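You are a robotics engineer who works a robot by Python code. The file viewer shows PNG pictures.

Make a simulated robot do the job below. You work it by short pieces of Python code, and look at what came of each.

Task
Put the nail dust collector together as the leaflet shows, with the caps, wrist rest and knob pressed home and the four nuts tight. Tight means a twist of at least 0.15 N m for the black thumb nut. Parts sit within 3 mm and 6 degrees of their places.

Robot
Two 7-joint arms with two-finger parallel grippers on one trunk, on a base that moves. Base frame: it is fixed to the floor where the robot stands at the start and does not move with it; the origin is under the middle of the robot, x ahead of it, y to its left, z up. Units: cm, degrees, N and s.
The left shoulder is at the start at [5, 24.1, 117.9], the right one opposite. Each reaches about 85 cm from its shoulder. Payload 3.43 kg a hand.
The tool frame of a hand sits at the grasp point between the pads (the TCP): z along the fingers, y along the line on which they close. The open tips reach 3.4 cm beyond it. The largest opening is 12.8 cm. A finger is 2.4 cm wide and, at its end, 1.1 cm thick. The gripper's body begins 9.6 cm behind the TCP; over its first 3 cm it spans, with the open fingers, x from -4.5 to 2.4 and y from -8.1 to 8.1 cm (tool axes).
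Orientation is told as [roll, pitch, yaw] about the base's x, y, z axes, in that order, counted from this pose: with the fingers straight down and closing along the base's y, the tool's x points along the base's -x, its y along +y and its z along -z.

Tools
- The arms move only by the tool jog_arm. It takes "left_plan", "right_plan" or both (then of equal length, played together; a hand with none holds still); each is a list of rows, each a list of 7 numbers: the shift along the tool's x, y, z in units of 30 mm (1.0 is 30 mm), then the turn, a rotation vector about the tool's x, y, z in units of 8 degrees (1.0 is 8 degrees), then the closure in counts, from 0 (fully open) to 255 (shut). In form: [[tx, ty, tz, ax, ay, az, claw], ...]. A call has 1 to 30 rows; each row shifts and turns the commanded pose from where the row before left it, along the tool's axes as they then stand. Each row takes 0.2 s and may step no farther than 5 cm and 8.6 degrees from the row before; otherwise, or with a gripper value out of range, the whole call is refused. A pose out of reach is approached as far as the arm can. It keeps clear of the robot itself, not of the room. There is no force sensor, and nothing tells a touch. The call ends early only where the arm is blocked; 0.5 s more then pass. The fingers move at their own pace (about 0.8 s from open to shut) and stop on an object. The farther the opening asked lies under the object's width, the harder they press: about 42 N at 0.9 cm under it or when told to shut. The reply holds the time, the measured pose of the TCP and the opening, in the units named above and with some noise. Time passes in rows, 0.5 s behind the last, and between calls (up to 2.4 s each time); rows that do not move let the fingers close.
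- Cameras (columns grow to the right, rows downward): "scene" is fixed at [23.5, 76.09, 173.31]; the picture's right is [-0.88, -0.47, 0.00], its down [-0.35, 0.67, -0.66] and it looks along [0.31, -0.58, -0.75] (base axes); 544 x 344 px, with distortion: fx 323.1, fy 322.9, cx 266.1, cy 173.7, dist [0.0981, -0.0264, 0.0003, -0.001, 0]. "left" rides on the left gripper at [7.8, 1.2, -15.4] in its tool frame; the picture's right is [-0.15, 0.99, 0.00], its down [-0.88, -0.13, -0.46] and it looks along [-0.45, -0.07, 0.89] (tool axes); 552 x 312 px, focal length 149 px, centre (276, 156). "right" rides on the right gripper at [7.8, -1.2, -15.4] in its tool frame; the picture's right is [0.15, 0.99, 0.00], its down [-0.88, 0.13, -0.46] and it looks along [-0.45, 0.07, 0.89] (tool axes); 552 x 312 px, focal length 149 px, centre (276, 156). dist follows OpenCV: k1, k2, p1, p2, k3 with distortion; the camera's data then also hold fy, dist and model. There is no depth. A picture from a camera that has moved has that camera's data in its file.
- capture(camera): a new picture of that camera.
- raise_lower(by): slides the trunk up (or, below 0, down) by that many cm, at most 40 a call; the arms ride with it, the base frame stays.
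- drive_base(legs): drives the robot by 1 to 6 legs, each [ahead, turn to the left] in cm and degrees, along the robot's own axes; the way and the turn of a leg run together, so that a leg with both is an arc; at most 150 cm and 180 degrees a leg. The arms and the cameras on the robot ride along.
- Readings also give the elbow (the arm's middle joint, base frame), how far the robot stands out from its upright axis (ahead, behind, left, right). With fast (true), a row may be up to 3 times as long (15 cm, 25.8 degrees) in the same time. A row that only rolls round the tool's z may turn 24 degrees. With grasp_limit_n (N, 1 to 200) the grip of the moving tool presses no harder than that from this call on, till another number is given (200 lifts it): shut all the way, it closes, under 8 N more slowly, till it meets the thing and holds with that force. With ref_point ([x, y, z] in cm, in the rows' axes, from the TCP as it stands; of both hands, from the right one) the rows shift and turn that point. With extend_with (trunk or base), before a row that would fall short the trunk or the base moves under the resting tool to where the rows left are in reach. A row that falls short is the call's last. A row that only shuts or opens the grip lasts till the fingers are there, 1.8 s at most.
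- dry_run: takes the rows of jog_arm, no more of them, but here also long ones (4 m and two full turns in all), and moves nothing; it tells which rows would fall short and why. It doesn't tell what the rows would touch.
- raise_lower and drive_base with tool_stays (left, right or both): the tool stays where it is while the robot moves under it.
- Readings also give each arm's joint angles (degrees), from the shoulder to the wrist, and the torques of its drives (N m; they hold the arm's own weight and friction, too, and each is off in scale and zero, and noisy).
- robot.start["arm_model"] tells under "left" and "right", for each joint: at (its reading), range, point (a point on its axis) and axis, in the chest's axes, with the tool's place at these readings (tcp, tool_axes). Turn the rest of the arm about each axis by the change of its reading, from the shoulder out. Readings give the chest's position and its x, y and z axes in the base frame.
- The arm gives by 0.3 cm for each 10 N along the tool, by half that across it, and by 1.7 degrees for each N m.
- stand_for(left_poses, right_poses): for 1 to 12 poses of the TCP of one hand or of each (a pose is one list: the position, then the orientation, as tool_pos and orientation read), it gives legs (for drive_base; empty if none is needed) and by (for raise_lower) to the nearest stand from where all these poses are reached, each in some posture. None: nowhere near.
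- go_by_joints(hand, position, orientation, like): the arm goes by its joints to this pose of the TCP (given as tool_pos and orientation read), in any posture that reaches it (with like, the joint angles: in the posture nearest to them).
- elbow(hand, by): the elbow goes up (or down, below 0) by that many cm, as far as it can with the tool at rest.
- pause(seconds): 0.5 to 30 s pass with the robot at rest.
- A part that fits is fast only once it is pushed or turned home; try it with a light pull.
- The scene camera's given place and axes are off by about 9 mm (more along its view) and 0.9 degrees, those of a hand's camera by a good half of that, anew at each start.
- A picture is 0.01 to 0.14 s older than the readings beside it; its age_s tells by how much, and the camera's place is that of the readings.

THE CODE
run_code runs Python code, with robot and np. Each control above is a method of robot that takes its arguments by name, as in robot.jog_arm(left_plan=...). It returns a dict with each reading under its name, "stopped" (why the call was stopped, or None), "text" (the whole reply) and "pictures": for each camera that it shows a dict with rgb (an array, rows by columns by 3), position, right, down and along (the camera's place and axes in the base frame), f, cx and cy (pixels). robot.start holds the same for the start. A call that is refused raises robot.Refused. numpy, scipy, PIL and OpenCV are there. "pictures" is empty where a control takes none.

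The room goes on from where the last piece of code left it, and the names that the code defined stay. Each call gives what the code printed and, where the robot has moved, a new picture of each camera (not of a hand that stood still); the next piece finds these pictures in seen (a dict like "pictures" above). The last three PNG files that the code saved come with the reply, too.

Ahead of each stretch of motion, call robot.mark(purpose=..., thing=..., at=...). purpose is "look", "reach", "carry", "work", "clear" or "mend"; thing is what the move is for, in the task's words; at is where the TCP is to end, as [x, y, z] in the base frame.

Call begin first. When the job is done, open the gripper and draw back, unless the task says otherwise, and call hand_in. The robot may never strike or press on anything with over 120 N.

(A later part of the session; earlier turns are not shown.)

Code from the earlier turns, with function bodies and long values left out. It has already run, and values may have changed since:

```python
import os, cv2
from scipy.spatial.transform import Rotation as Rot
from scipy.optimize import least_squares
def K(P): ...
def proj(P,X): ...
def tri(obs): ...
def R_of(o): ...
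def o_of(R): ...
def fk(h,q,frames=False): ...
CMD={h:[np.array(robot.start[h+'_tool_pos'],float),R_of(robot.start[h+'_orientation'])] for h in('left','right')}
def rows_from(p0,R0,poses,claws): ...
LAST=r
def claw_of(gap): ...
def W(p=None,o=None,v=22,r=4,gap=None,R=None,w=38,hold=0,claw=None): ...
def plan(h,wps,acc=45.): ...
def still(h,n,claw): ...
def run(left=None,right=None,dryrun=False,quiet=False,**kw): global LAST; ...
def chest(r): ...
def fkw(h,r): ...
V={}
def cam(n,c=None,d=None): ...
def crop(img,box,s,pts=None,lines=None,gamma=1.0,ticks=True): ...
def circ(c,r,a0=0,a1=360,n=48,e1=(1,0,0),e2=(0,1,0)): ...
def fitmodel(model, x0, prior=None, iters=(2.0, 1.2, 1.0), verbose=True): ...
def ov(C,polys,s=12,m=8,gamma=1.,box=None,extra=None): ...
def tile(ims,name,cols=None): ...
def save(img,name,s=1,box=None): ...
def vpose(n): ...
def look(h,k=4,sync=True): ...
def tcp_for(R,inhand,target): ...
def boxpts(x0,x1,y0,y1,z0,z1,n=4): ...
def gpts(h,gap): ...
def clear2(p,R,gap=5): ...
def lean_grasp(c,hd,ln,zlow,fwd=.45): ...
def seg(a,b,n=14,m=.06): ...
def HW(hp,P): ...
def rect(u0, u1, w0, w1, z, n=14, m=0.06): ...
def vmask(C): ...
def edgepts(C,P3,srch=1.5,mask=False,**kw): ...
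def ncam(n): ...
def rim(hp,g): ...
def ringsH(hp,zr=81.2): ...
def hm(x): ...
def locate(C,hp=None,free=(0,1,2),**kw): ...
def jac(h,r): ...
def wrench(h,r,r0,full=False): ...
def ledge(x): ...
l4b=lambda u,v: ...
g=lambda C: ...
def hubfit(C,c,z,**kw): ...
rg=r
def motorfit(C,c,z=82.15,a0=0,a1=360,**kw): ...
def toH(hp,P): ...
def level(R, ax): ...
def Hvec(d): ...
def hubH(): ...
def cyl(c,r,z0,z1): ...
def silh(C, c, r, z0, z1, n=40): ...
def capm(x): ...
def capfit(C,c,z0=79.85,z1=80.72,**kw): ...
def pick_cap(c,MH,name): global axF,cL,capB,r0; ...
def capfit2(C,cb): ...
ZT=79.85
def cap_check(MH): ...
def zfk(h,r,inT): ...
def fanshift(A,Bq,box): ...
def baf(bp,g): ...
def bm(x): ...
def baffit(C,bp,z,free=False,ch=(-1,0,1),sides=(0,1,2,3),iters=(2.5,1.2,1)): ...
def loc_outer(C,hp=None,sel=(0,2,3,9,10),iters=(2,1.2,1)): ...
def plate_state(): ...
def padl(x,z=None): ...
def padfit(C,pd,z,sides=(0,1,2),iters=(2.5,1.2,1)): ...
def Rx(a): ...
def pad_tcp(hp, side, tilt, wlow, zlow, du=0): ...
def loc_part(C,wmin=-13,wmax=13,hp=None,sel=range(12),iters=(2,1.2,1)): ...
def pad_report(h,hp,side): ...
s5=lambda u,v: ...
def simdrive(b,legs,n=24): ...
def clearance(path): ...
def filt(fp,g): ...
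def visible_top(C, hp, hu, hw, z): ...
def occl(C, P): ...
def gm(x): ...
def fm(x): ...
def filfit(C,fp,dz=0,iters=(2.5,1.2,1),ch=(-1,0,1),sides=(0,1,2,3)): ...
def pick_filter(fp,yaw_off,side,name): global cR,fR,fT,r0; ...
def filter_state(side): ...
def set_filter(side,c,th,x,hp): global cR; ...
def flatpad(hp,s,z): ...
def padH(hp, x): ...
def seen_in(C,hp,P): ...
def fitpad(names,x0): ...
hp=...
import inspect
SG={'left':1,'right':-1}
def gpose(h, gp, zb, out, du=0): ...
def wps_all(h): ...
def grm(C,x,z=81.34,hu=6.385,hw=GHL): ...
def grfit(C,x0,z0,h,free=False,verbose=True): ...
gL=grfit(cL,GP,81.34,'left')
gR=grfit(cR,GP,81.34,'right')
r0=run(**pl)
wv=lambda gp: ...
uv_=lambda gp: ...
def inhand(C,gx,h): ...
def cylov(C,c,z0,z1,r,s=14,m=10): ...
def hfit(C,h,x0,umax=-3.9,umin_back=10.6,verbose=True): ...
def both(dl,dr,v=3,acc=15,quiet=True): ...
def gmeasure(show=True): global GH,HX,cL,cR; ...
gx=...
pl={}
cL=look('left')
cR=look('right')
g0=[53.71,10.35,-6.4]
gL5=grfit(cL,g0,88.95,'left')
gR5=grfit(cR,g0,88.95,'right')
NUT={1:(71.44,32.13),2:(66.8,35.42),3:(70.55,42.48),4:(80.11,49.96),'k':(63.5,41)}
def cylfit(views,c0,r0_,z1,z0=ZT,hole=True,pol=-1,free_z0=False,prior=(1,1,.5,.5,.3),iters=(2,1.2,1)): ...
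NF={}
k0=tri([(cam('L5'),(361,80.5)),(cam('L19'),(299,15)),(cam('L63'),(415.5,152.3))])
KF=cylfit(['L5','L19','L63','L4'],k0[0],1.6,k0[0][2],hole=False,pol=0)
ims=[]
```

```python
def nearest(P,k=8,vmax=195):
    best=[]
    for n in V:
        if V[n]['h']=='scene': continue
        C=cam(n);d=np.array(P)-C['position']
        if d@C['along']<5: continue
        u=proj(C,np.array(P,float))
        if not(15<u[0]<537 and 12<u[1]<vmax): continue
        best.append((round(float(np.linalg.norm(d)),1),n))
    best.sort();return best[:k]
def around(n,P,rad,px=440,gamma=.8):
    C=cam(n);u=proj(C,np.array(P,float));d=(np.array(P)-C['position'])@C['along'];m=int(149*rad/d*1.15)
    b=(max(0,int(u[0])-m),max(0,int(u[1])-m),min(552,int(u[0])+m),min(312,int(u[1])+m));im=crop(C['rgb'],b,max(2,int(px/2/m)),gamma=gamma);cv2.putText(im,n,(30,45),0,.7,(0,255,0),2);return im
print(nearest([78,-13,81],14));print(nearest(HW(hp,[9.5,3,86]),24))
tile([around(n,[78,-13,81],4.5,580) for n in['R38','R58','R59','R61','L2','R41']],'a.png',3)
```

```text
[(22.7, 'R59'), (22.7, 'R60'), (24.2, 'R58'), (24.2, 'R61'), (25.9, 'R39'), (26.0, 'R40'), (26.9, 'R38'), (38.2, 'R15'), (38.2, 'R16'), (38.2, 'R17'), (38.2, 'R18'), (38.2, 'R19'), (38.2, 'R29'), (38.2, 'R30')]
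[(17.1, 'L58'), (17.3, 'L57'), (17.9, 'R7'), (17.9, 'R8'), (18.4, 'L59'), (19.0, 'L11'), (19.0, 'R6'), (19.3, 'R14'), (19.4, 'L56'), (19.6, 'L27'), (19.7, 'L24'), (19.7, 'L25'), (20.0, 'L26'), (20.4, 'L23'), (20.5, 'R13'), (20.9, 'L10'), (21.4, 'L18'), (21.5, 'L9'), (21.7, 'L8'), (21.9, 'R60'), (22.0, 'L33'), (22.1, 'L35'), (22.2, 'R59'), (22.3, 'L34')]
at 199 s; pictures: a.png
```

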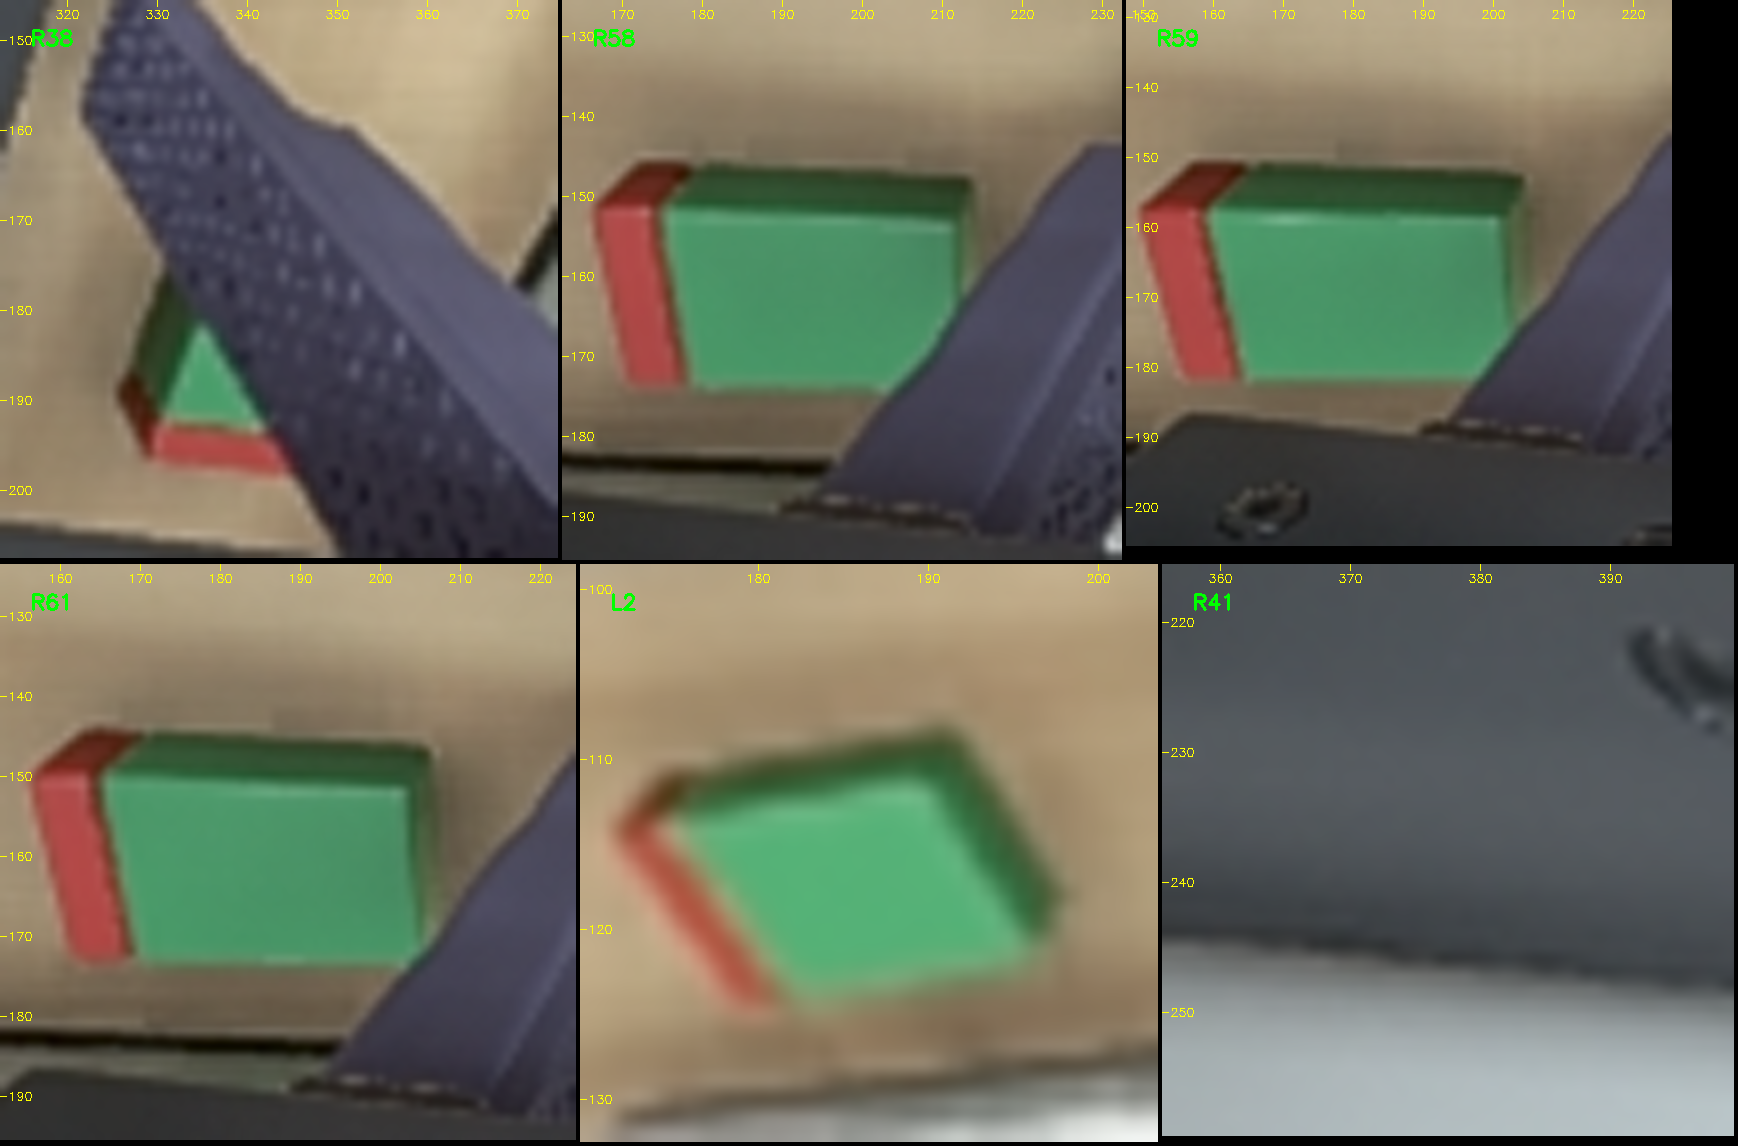

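```python
a_=tri([(cam('R58'),(166.5,151)),(cam('R59'),(149.7,157)),(cam('L2'),(171.7,114.4)),(cam('R38'),(328.7,196.5))]);print(a_)
b_=tri([(cam('R58'),(211.5,153.3)),(cam('R59'),(200.7,158.3)),(cam('L2'),(190,111))]);print(b_)
c_=tri([(cam('R58'),(170.6,173.7)),(cam('R59'),(156,182)),(cam('L2'),(179.5,125))]);print(c_)
def boxedges(x,hu,hw,z0,z1):
    return [HW(x,P) for P in rect(-hu,hu,-hw,hw,z1)]+[HW(x,P) for P in rect(-hu,hu,-hw,hw,z0)]
def bmodel(x):
    L=[]
    for n in['R58','R59','R61','L2','R38']:
        C=cam(n);E=boxedges(x,x[3],x[4],ZT,x[5]);q=toH(x,C['position'])
        L+=[(C,P,dict(mask=True,minmag=6)) for P in E[:4]]
        if q[0]<-x[3]-2: L.append((C,E[7],dict(mask=True,minmag=6)))
        if q[1]>x[4]+3: L.append((C,E[6],dict(mask=True,minmag=6)))
    return L
m_=(b_[0]+c_[0])/2
BF=fitmodel(bmodel,[m_[0],m_[1],-6.3,np.linalg.norm((c_[0]-a_[0])[:2])/2,np.linalg.norm((b_[0]-a_[0])[:2])/2,a_[0][2]],prior=[1,1,5,.5,.5,.5])
tile([ov(cam(n),boxedges(BF,BF[3],BF[4],ZT,BF[5]),s=8) for n in['R58','R59','L2']],'a.png',3)
tile([around(n,HW(hp,[9.5,3,86.5]),7,580) for n in['L58','R7','R60','L11','L27','R14']],'b.png',3)
```

```text
(array([ 75.7 , -16.09,  81.97]), [array([-0.1,  0. ]), array([0.1, 0.1]), array([-0.4, -0. ]), array([ 0.2, -0.4])])
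(array([ 76.42, -10.86,  81.66]), [array([-0.2, -0.6]), array([0.4, 0.1]), array([0. , 0.2])])
(array([ 79.48, -16.8 ,  81.52]), [array([-0.1,  0.2]), array([ 0.1, -0.1]), array([-0. , -0.1])])
fit [77.884, -13.788, -6.151, 1.768, 2.741, 81.703] med res 0.18 n 346
at 199 s; pictures: a.png, b.png
```

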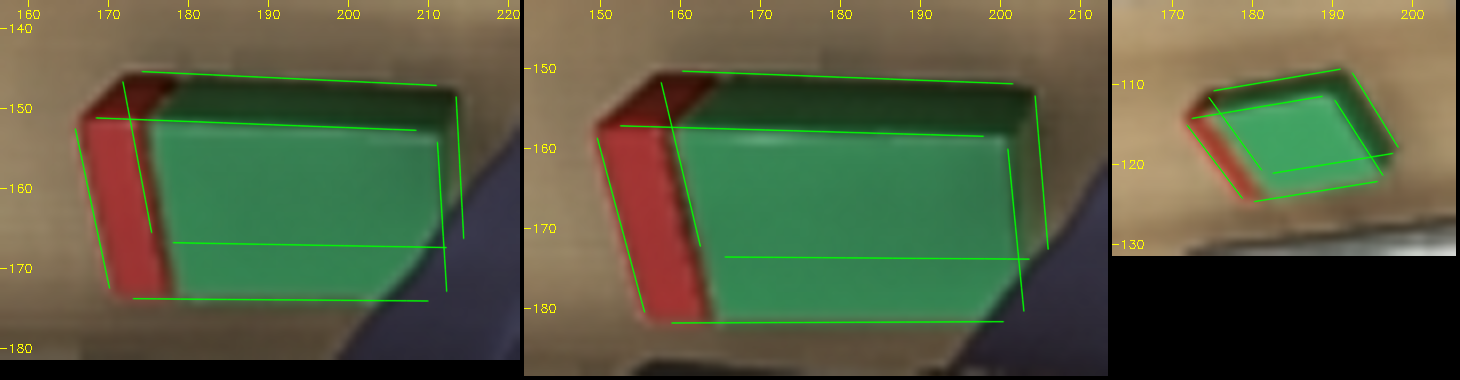

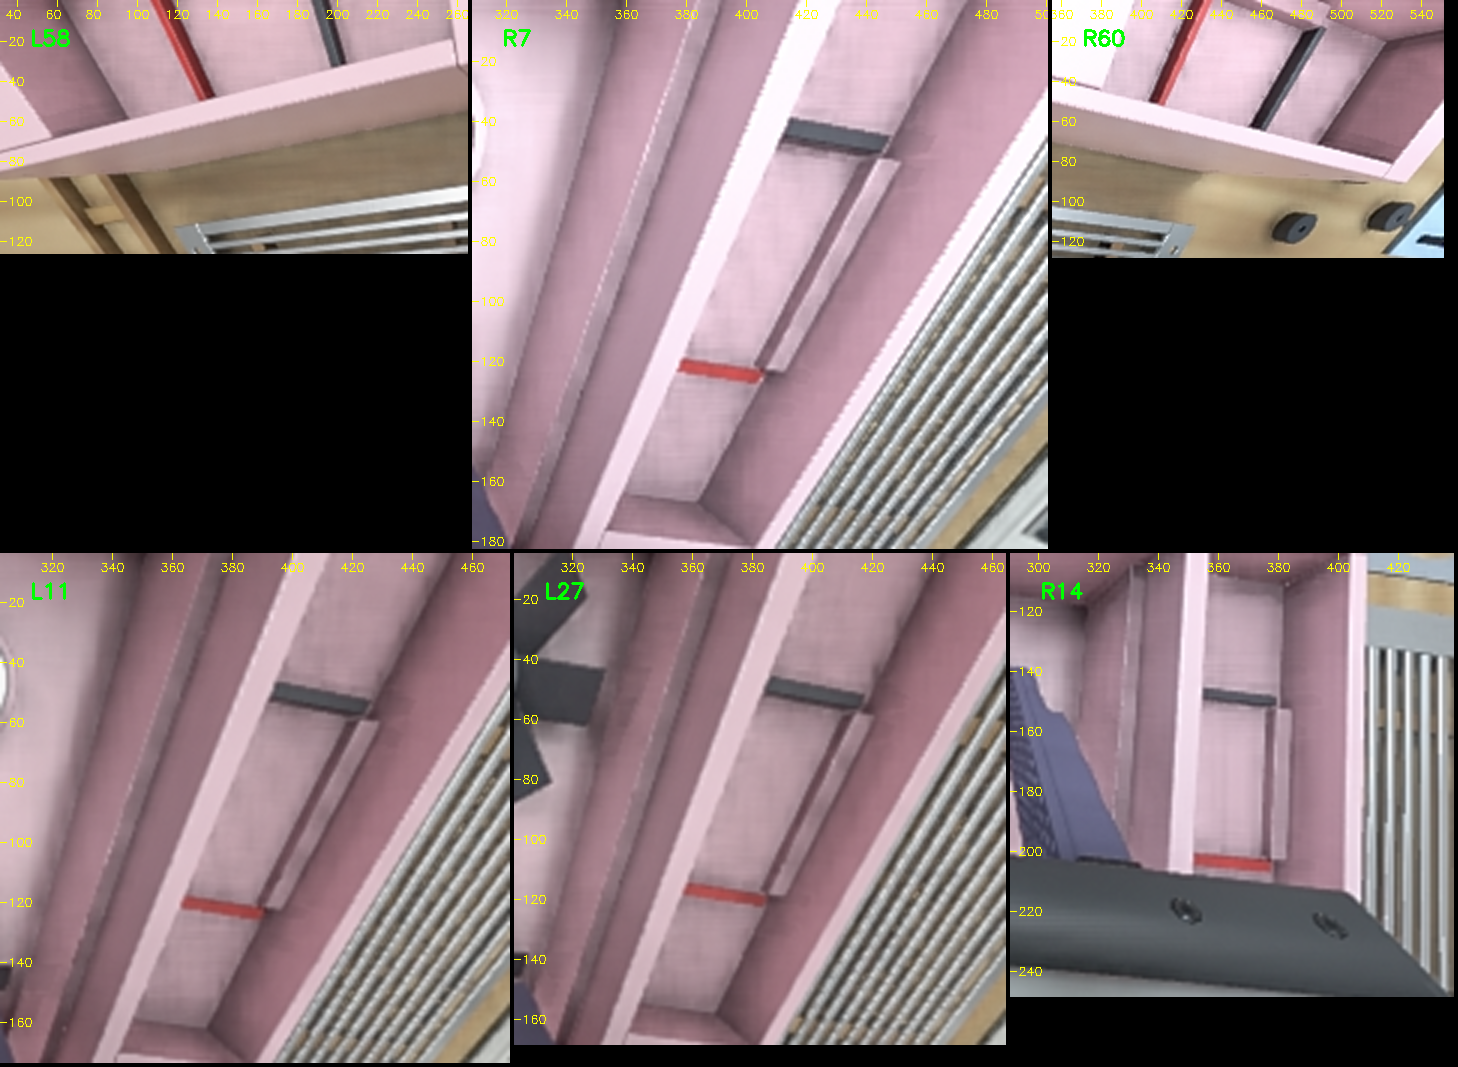

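```python
def ik(h,p,R,q0,q3=None):
    c,A=chest(LAST);q0=np.array(q0,float)
    def f(q):
        pf,Rf=fk(h,q)[:2];pw=c+A@pf;Rw=A@Rf
        return np.r_[pw-p,np.degrees(Rot.from_matrix(R.T@Rw).as_rotvec())*.5,.2*(q[2]-(q0[2] if q3 is None else q3))]
    s=least_squares(f,q0);return s.x,np.abs(s.fun[:6]).max()
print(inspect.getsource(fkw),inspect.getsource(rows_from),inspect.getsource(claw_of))
hp=np.array([53.70,10.36,-6.38])
STUD={k:HW(hp,[u,w,89.5]) for k,(u,w) in dict(FL=(-4.5,11.9),BL=(4.5,11.9),FR=(-4.5,-11.9),BR=(4.5,-11.9)).items()}
qL=LAST['left_joint angles']
for k,s_ in STUD.items():
    q,e=ik('left',s_+[0,0,3.2],R_of([0,0,0]),qL);print(k,s_,q.round(1),round(e,3),'start yaw',round(165-q[6]))
for k in NF:
    q,e=ik('left',np.array([NF[k][0],NF[k][1],83.7]),R_of([0,0,0]),qL);print(k,q.round(1),round(e,3))
print([ (j['range']) for j in robot.start['arm_model']['left']['joints']] if 'joints' in robot.start['arm_model']['left'] else robot.start['arm_model']['left'])
```

```text
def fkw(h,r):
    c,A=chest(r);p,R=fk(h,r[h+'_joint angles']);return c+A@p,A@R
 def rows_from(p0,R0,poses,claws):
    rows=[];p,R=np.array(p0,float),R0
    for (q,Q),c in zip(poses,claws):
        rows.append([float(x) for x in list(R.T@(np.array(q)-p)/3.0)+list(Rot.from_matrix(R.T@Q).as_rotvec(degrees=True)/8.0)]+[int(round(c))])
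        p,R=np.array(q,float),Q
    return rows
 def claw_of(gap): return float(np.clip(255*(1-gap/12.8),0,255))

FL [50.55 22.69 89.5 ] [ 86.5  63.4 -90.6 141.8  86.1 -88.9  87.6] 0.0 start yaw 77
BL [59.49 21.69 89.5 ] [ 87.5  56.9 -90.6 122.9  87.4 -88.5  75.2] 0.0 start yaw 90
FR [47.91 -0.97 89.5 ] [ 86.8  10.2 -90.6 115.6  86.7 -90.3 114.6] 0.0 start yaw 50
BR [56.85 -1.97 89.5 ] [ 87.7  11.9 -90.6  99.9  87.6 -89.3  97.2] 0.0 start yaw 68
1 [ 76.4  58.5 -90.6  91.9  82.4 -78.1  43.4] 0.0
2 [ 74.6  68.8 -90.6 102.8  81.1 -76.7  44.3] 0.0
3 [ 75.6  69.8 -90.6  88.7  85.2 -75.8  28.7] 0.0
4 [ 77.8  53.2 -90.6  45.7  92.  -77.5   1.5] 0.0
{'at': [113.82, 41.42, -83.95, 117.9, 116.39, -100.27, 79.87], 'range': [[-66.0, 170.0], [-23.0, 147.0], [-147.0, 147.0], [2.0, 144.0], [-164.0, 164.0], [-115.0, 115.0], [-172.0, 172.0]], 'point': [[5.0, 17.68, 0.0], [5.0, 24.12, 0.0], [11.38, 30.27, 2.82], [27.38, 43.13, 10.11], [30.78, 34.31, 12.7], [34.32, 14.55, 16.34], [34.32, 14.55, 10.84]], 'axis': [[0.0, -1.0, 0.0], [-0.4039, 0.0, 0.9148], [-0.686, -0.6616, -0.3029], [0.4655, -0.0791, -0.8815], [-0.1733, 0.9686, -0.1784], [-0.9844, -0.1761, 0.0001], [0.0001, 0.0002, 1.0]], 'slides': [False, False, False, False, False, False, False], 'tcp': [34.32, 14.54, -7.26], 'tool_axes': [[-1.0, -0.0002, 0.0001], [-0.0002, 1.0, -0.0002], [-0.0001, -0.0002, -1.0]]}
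at 199 s; pictures: none, as the robot has not moved
```

```python
ZG=83.72 # TCP height for a nut on the table: tips 0.47 above it
pL=CMD['left'][0].copy();pR=CMD['right'][0].copy();n2=np.array([NF[2][0],NF[2][1],ZG])
robot.mark(purpose='reach',thing='first black nut',at=n2.tolist())
plL=plan('left',[W(pL+[.3,1.2,3.2],v=9,r=2),W([65,34,93.5],o=[0,0,58],gap=4.4,r=4,w=40),W(n2+[0,0,1.9],o=[0,0,75],v=12)])
plR=plan('right',[W(pR+[0,-1.2,3.5],v=9,r=2.5),W([75.5,-22,97],o=[0,0,-6.2],gap=8,v=16)])
d=run(left=plL,right=plR,dryrun=True)
if 'every row' in d['text']:
    r=run(left=plL,right=plR)
    cL=look('left');cR=look('right')
    def nutfit(C,c0,z,pz=.03,hole=True):
        def model(x):
            d=np.array(C['position'][:2])-np.array(c0[:2]);a=np.degrees(np.arctan2(d[1],d[0]))
            return [(C,circ([x[0],x[1],x[2]],.29,n=20),dict(mask=True,minmag=5,pol=-1)),(C,circ([x[0],x[1],x[2]],1.2,a+125,a+235,16),dict(mask=True,minmag=5)),(C,circ([x[0],x[1],x[2]-.93],1.2,a-55,a+55,16),dict(mask=True,minmag=5))]
        return fitmodel(model,[c0[0],c0[1],z],prior=[1,1,pz],iters=(2,1.2,1))
    nf=nutfit(cL,NF[2],81.18)
    save(ov(cL,cyl(nf,1.2,80.25,nf[2])+[circ(nf,.29)],s=12,m=25,gamma=.6),'a.png')
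```

```text
15 rows; every row is in reach
left t 202.1 cmd [66.76 35.44 85.62] [ 0.  0. 75.] | meas-cmd [ 0.17 -0.15 -0.02] [0.0, -0.2, 75.0] | fk-cmd [ 0.15 -0.25  0.  ] [ 0.1 -0.1 74.9] gap 4.47
   q [82.5, 68.9, -96.4, 103.6, 84.1, -77.8, 119.6] tq [10.24, 1.34, 6.21, 0.84, -0.04, 0.06, -0.04] elbow [44.78, 54.36, 115.81] chest [18.74, 5.49, 117.76]
right t 202.1 cmd [ 75.5 -22.   97. ] [ 0.   0.  -6.2] | meas-cmd [-0.04 -0.05  0.33] [0.0, 0.0, -6.1] | fk-cmd [-0.1  -0.11  0.36] [ 0.1 -0.  -6.1] gap 8.01
   q [94.7, 21.5, -93.0, 56.1, -85.6, 91.3, -148.5] tq [16.96, 0.54, 5.33, -0.23, -0.09, 0.02, 0.14] elbow [47.2, -32.92, 120.13] chest [18.74, 5.49, 117.76]
view L64
view R66
fit [66.766, 35.393, 81.173] med res 0.10 n 55
at 202 s; pictures: scene, right, left, a.png
```

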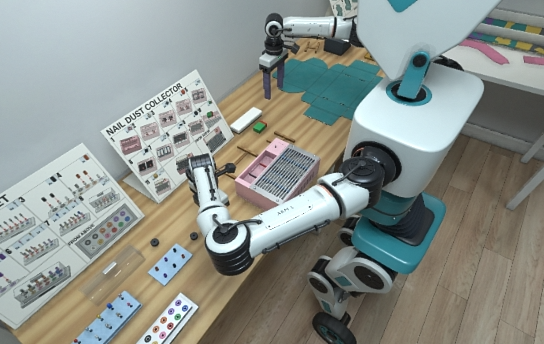

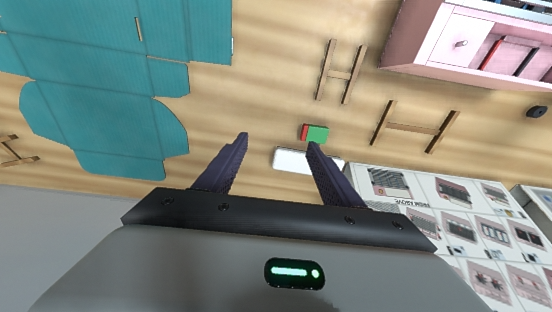

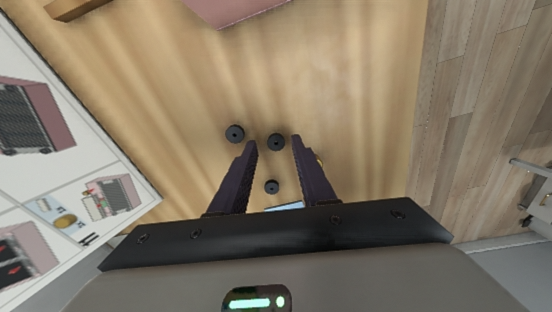

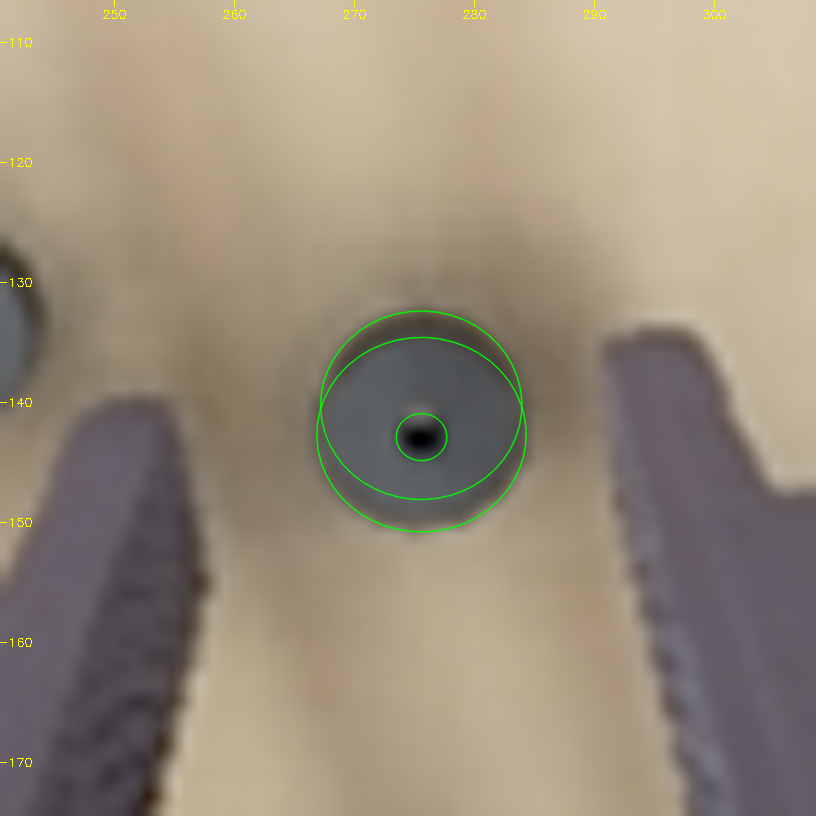

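```python
def nut_inhand(C,zin,x0=(0,0)):
    # nut's top centre in the tool frame; zin = its depth along the tool
    p,R=vpose(C['name']);e1,e2=R[:,0],-R[:,1]
    def model(x):
        c_=p+R@[x[0],x[1],x[2]]
        return [(C,circ(c_,.29,n=20,e1=e1,e2=e2),dict(minmag=5,pol=-1)),(C,circ(c_,1.2,140,220,12,e1=e1,e2=e2),dict(minmag=5)),(C,circ(c_+R[:,2]*.93,1.2,-40,40,12,e1=e1,e2=e2),dict(minmag=5))]
    x=fitmodel(model,[x0[0],x0[1],zin],prior=[1,1,.01],iters=(2,1.2,1));return x,[m[1] for m in model(x)]
def grab_nut(nf,yaw,F=13):
    global cL,nin,rg
    r=run(left=plan('left',[W([nf[0],nf[1],ZG],o=[0,0,yaw],v=5,gap=3.4)]),quiet=True)
    rg=run(left=still('left',1,255),grasp_limit_n=F)
    cL=look('left');p,R=vpose(cL['name']);t=R.T@(np.array([nf[0],nf[1],nf[2]])-p)
    nin,L=nut_inhand(cL,t[2],(t[0],0));print('predicted',t,'in hand',nin)
    save(ov(cL,L,s=14,m=16,gamma=.6),'a.png')
grab_nut(nf,75)
```

```text
left t 204.5 cmd [66.77 35.39 83.72] [ 0.  0. 75.] | meas-cmd [0.   0.26 0.12] [0.0, 0.0, 74.8] | fk-cmd [-0.02  0.18  0.1 ] [ 0.  -0.2 74.7] gap 2.29
   q [80.3, 68.9, -97.0, 102.9, 82.7, -75.3, 119.1] tq [10.11, 1.15, 6.2, 0.64, 0.06, -0.01, 0.01] elbow [44.74, 54.31, 115.4] chest [18.74, 5.48, 117.76]
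view L65
fit [0.192, -0.033, 2.667] med res 0.20 n 47
predicted [ 0.25 -0.11  2.67] in hand [ 0.19 -0.03  2.67]
at 205 s; pictures: scene, left, a.png
```

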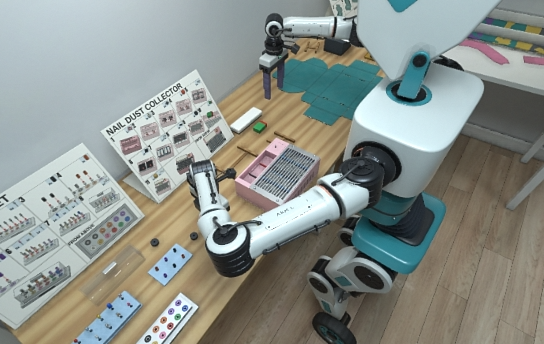

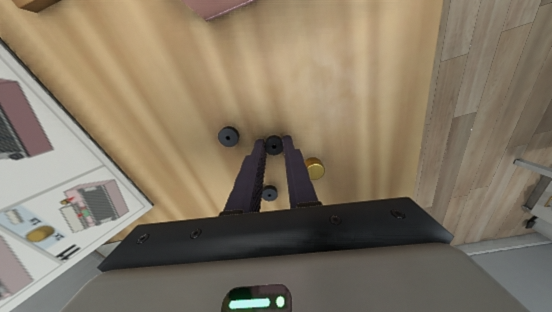

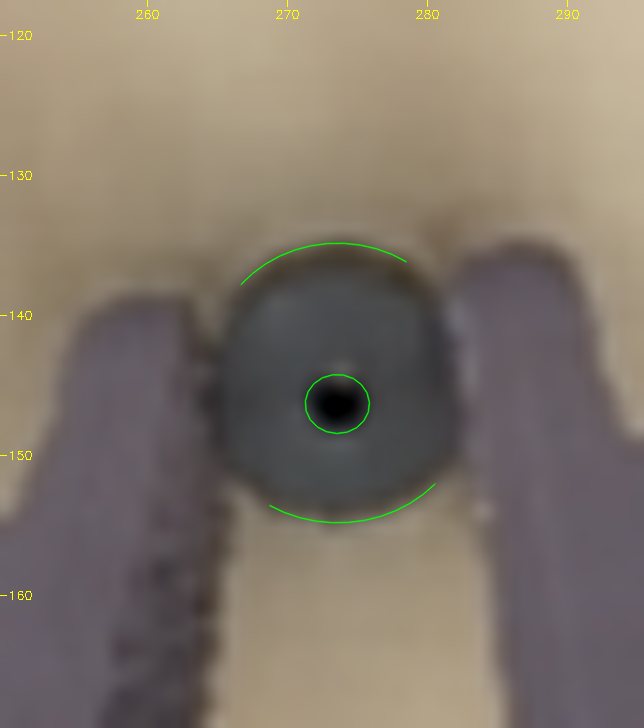

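```python
def rectify(C,x,z,ur,wr,s=30):
    U,Wd=np.meshgrid(np.arange(ur[0],ur[1],1/s),np.arange(wr[0],wr[1],1/s),indexing='ij')
    uv=proj(C,HW(x,np.stack([U,Wd,np.full_like(U,z)],-1)).reshape(-1,3)).reshape(U.shape+(2,)).astype(np.float32)
    return cv2.remap(C['rgb'],uv[...,0],uv[...,1],cv2.INTER_CUBIC),U[:,0],Wd[0]
ims=[]
for n,x_,wr,ws in(('L56',gL,(6,14),(9.3,10.5)),('R58',gR,(-14,-6),(-10.5,-9.3)),('L63',gL5,(6,14),(9.3,10.5)),('R65',gR5,(-14,-6),(-10.5,-9.3))):
    im,U,Wd=rectify(cam(n),x_,x_[3],(-7.5,7.5),wr,50);ims.append(im)
    G=im.astype(float).mean(2);pr=G[:,(Wd>ws[0])&(Wd<ws[1])].mean(1);dp=np.gradient(cv2.GaussianBlur(pr[:,None],(1,9),2)[:,0])
    from scipy.signal import find_peaks
    print(n,'bright->dark',U[find_peaks(-dp,height=3)[0]].round(2));print('    dark->bright',U[find_peaks(dp,height=3)[0]].round(2))
    pw=G[(U>-5.2)&(U<0)].mean(0);dw=np.abs(np.gradient(cv2.GaussianBlur(pw[:,None],(1,9),2)[:,0]));print('    w edges',Wd[find_peaks(dw,height=2)[0]].round(2))
tile(ims,'a.png')
```

```text
L56 bright->dark [-5.62 -4.62 -3.66 -2.7  -1.74 -0.76  0.2   1.16  2.12  3.06  4.04  5.12  5.86  6.42]
    dark->bright [-6.38 -5.   -4.04 -3.08 -2.16 -1.2  -0.28  0.72  1.66  2.64  3.64  4.54  5.54]
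    w edges [10.64 12.78]
R58 bright->dark [-5.6  -4.6  -3.66 -2.7  -1.74 -0.76  0.2   1.18  2.12  3.12  4.04  4.9   5.02  6.36]
    dark->bright [-6.38 -5.   -4.02 -3.06 -2.12 -1.14 -0.22  0.74  1.7   2.68  3.62  4.54  5.64]
    w edges [-13.4  -12.8  -11.6  -10.62]
L63 bright->dark [-5.64 -4.66 -3.7  -3.28 -2.74 -2.3  -1.78 -1.38 -0.8   0.18  0.5   1.12  1.4   2.08  2.36  3.08  4.16  5.04]
    dark->bright [-6.8  -6.62 -6.34 -5.42 -4.98 -4.02 -3.06 -2.1  -1.16 -0.2   0.76  1.72  2.68  3.62  4.52  5.44  5.58]
    w edges [10.66 12.76 13.46]
R65 bright->dark [-5.62 -4.64 -3.68 -2.74 -1.78 -0.8   0.16  1.14  2.08  3.04  4.06  4.98  6.64]
    dark->bright [-6.74 -6.4  -5.36 -5.   -4.4  -4.04 -3.46 -3.06 -2.1  -1.16 -0.18  0.74  1.66  2.64  3.62  4.56  5.6   6.42  6.86]
    w edges [-13.64 -12.78 -10.64  -6.58]
at 205 s; pictures: a.png
```

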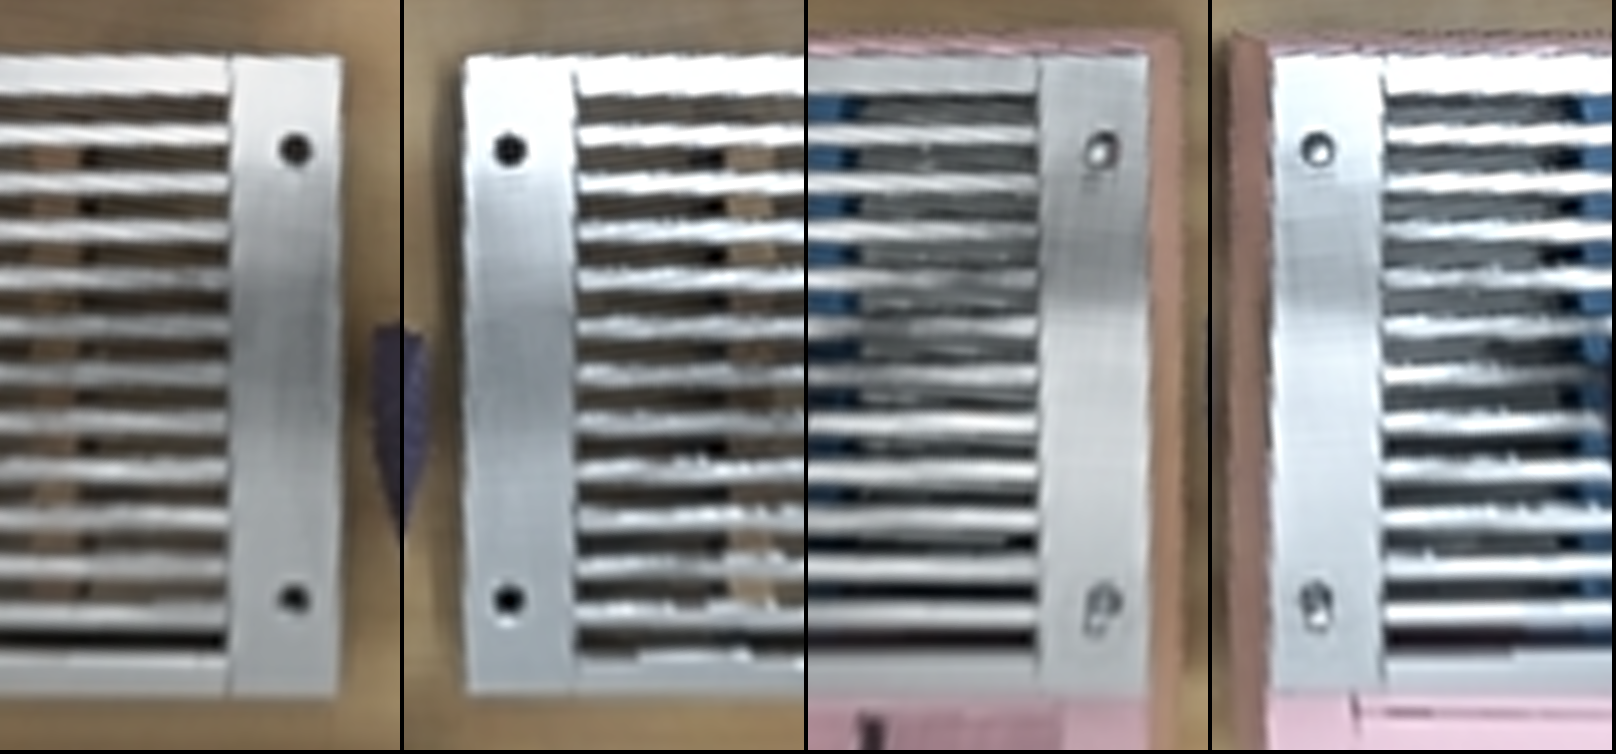

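```python
GZ=88.82;NH=1.33
SUW=dict(FL=(-4.5,11.9),BL=(4.5,11.9),FR=(-4.5,-11.9),BR=(4.5,-11.9))
def grloc(C,key,x0=None,verbose=False):
    u0,w0=SUW[key];s=np.sign(w0);x0=hp if x0 is None else x0
    edges=[-5.62]+[v for k in range(11) for v in(-4.8+.96*k-.18,-4.8+.96*k+.18)]+[5.62]
    def model(x):
        L=[];z=x[3]
        for k in range(12):
            a,b=edges[2*k],edges[2*k+1]
            if abs((a+b)/2-u0)>7: continue
            wa,wb=sorted([s*7.0,s*10.63]);E=rect(a,b,wa,wb,z,n=7,m=.12);o=dict(mask=True,minmag=8,pol=-1)
            L+=[(C,HW(x,E[1]),o),(C,HW(x,E[3]),o)]
            L.append((C,HW(x,rect(a,b,wa,wb,z,n=3,m=.35)[2 if s>0 else 0]),o))
        E=rect(-6.39,6.39,-12.79,12.79,z,n=40,m=.03)[2 if s>0 else 0];E=E[np.abs(E[:,0]-u0)>1.6]
        L.append((C,HW(x,E),dict(mask=True,minmag=6)))
        return L
    x=fitmodel(model,list(x0[:3])+[GZ],prior=[1,1,.5,.15],iters=(1.6,1.2,1),verbose=verbose)
    return x,[m[1] for m in model(x)]
def nut_offset(key,show=True,sync=True):
    global cL,gx,nin
    cL=look('left',sync=sync);gx,L=grloc(cL,key,verbose=True);p,R=vpose(cL['name'])
    nin2,L2=nut_inhand(cL,nin[2],nin[:2]);nb=p+R@(nin2+[0,0,NH]);sp=HW(gx,list(SUW[key])+[gx[3]])
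    d=sp-nb;print('stud',sp,'nut bottom',nb,'offset',d,'tilt',o_of(R)[:2])
    if show:
        u=proj(cL,sp);save(ov(cL,L+L2,s=9,box=(int(u[0])-70,int(u[1])-50,int(u[0])+70,int(u[1])+40),extra=[circ(sp,.25,n=12)],gamma=.7),'a.png')
    return d
def carry_nut(key,yaw,via=None):
    global r0
    R=R_of([0,0,yaw]);pa=tcp_for(R,nin+[0,0,NH],STUD[key]+[0,0,.55]);p=CMD['left'][0]
    robot.mark(purpose='carry',thing='black nut',at=(pa-[0,0,1.2]).tolist())
    dirn=(pa-p)*[1,1,0];dirn/=np.linalg.norm(dirn)
    wps=[W(p+[0,0,7.5],v=16,r=5)]+(via or [])+[W(pa-dirn*4+[0,0,2.2],R=R,r=3,v=20),W(pa,v=8)]
    pl=plan('left',wps);d=run(left=pl,dryrun=True)
    if 'every row' in d['text']: r0=run(left=pl);return True
if carry_nut('FL',75): d=nut_offset('FL')
```

```text
11 rows; every row is in reach
left t 207.1 cmd [50.57 22.88 94.05] [ 0.  0. 75.] | meas-cmd [ 0.09 -0.04 -0.09] [0.0, -0.1, 75.3] | fk-cmd [-0.02 -0.08 -0.06] [ 0.  -0.  75.3] gap 2.29
   q [91.9, 63.9, -92.5, 141.9, 89.9, -88.9, 162.5] tq [7.62, -0.18, 4.68, 0.15, 0.11, 0.09, 0.0] elbow [47.33, 52.74, 118.05] chest [18.74, 5.47, 117.77]
view L66
fit [53.705, 10.32, -5.989, 88.81] med res 0.20 n 167
fit [0.192, 0.002, 2.667] med res 0.11 n 41
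stud [50.47 22.62 88.81] nut bottom [50.52 22.66 89.97] offset [-0.05 -0.04 -1.16] tilt [-0.01 -0.05]
at 207 s; pictures: scene, left, a.png
```

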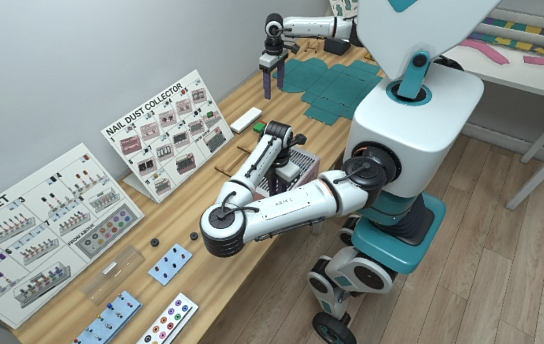

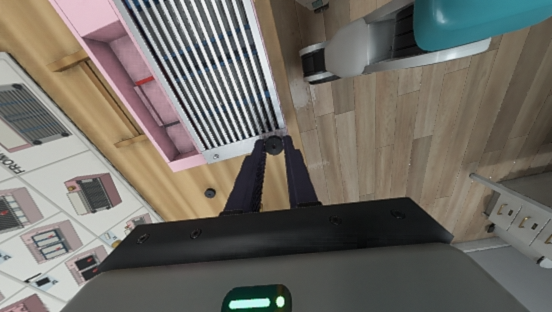

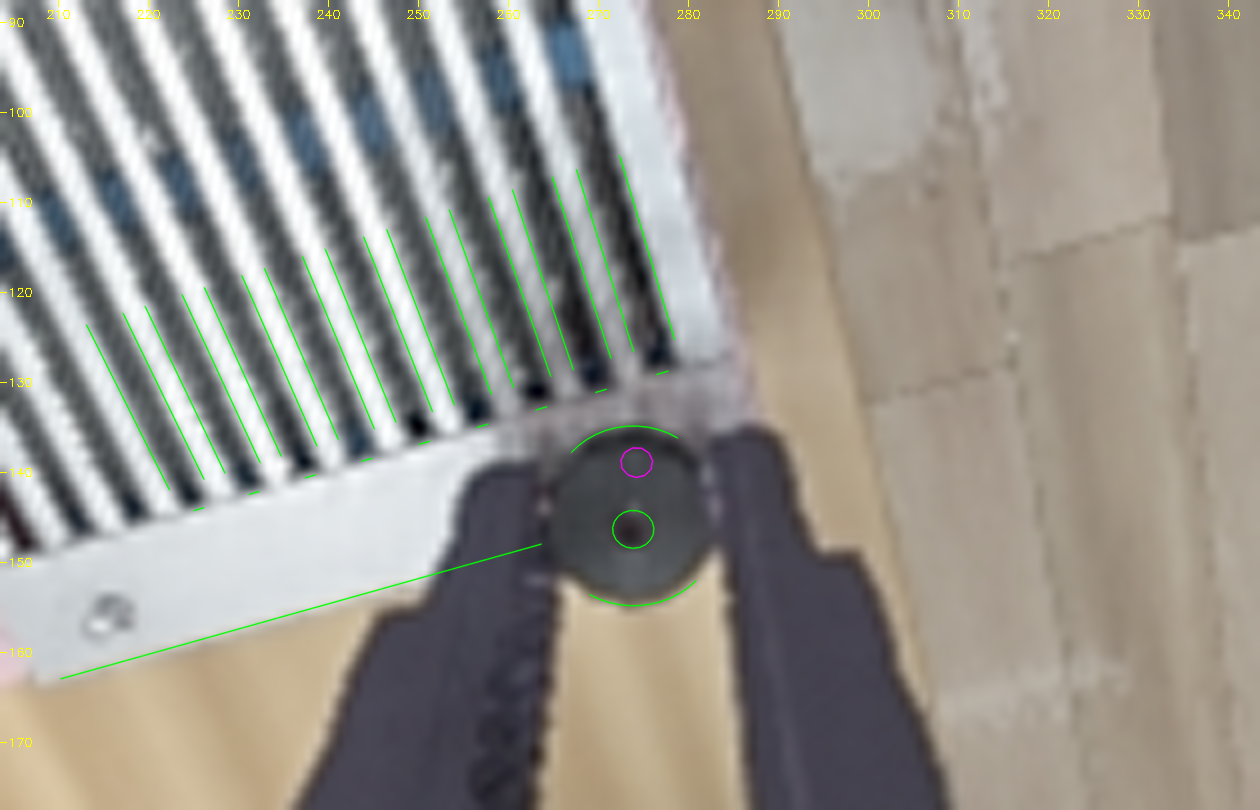

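```python
p0n=CMD['left'][0].copy();zoff=-d[2]-(fkw('left',r0)[0][2])
def hgt(r): return fkw('left',r)[0][2]+zoff   # nut's bottom above the grille
r=run(left=plan('left',[W(p0n+[d[0],d[1],-.88],v=2)]))
print('F',wrench('left',r,r0),'height',hgt(r))
d2=nut_offset('FL',sync=False)
```

```text
left t 208.1 cmd [50.52 22.81 93.08] [-0.  -0.  75.3] | meas-cmd [ 0.08  0.06 -0.  ] [0.0, 0.0, 75.3] | fk-cmd [ 0.04 -0.06  0.06] [ 0.1  0.  75.4] gap 2.29
   q [90.6, 63.7, -93.3, 141.7, 88.1, -88.1, 162.6] tq [7.89, 0.2, 4.93, 0.2, -0.19, 0.26, -0.06] elbow [47.34, 52.51, 118.17] chest [18.73, 5.49, 117.77]
F [-1.11  0.57  0.13] height 0.3117529920636031
view L67
fit [53.707, 10.453, -6.193, 88.75] med res 0.20 n 158
fit [0.106, -0.007, 2.667] med res 0.11 n 39
stud [50.52 22.77 88.75] nut bottom [50.51 22.76 89.08] offset [ 0.01  0.01 -0.33] tilt [0.06 0.05]
at 208 s; pictures: scene, left, a.png
```

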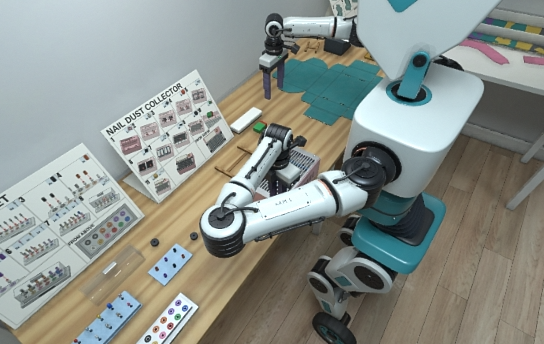

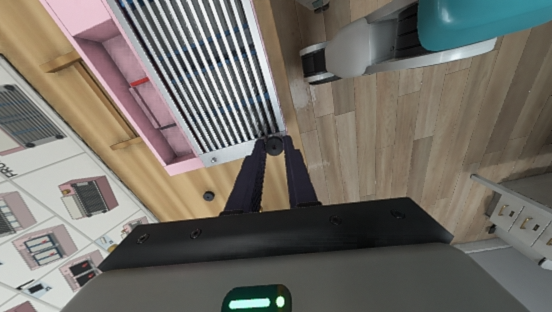

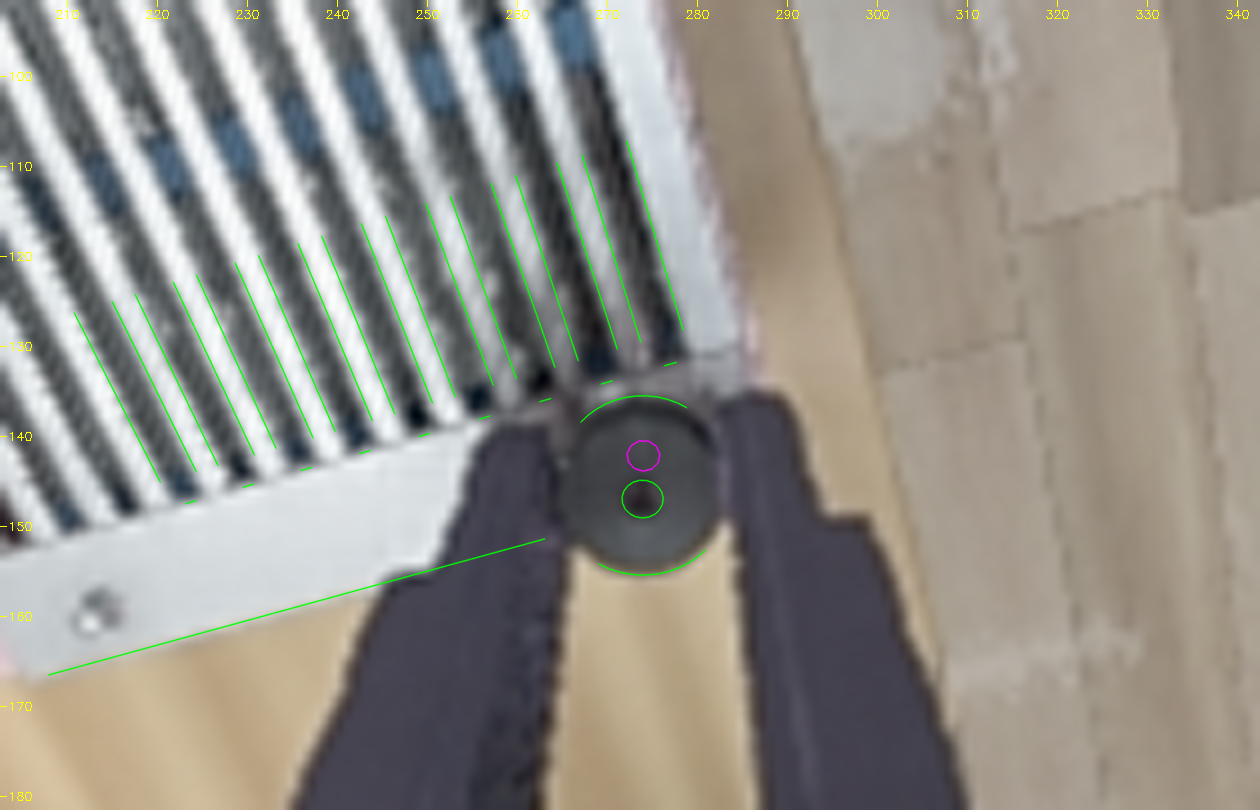

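```python
tile([crop(cam(n)['rgb'],(258,128,292,162),17,gamma=.5) for n in('L65','L66','L67')],'a.png')
print(nin)
for n in('L65','L66','L67'):
    C=cam(n);p,R=vpose(n);e1,e2=R[:,0],-R[:,1]
    for nm,f in dict(hole=lambda c_:circ(c_,.29,n=20,e1=e1,e2=e2),far=lambda c_:circ(c_,1.2,140,220,12,e1=e1,e2=e2),nearbottom=lambda c_:circ(c_+R[:,2]*.93,1.2,-40,40,12,e1=e1,e2=e2),neartop=lambda c_:circ(c_,1.2,-40,40,12,e1=e1,e2=e2)).items():
        x=fitmodel(lambda x:[(g(C),f(p+R@[x[0],x[1],nin[2]]),dict(minmag=3,**({'pol':-1} if nm!='neartop' else {'pol':1})))],[.15,0],prior=[1,.1],iters=(1.2,1),verbose=False);print(n,nm,x)
```

```text
[ 0.19 -0.03  2.67]
L65 hole [ 0.05 -0.03]
L65 far [ 0.19 -0.05]
L65 nearbottom [ 0.2  -0.02]
L65 neartop [ 0.16 -0.01]
L66 hole [0.13 0.08]
L66 far [ 0.21 -0.03]
L66 nearbottom [ 0.18 -0.02]
L66 neartop [0.15 0.02]
L67 hole [ 0.15 -0.02]
L67 far [ 0.11 -0.04]
L67 nearbottom [0.08 0.02]
L67 neartop [0.08 0.03]
at 208 s; pictures: a.png
```

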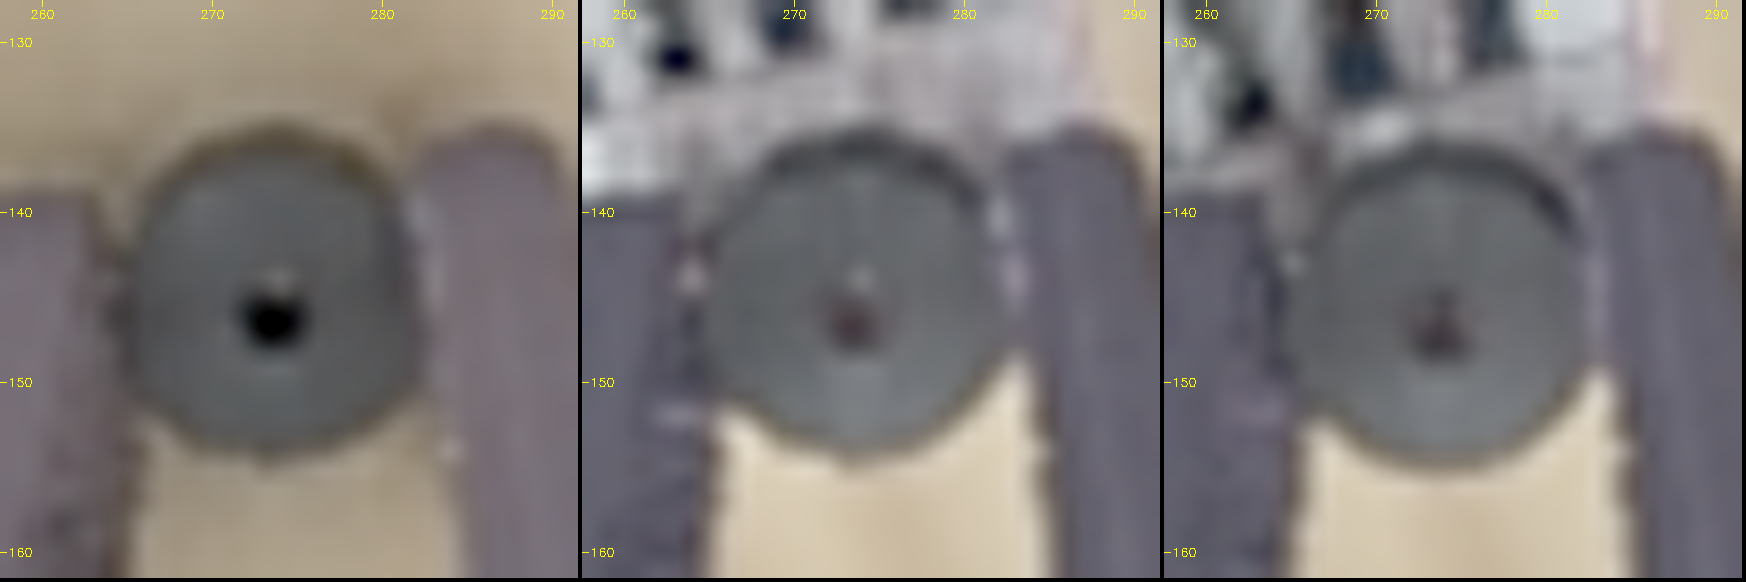

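```python
r1=run(left=plan('left',[W(CMD['left'][0]+[0,0,-.22],v=1.5)]))
print('F',wrench('left',r1,r0),'height',hgt(r1))
d2=nut_offset('FL',sync=False)
```

```text
left t 208.5 cmd [50.52 22.81 92.86] [-0.  -0.  75.3] | meas-cmd [0.08 0.06 0.22] [0.0, 0.0, 75.3] | fk-cmd [-0.03 -0.12  0.27] [ 0.   0.1 75.2] gap 2.25
   q [90.5, 63.7, -93.3, 141.8, 88.0, -88.0, 162.5] tq [6.05, 0.15, 3.74, 0.04, -0.18, 0.32, -0.03] elbow [47.34, 52.51, 118.17] chest [18.7, 5.47, 117.78]
F [-1.12  0.88  6.93] height 0.2951875816997074
view L68
fit [53.663, 10.419, -6.26, 88.76] med res 0.20 n 161
fit [0.106, -0.014, 2.667] med res 0.10 n 39
stud [50.49 22.74 88.76] nut bottom [50.49 22.73 89.07] offset [-0.01  0.01 -0.31] tilt [0.02 0.07]
at 209 s; pictures: scene, a.png
```

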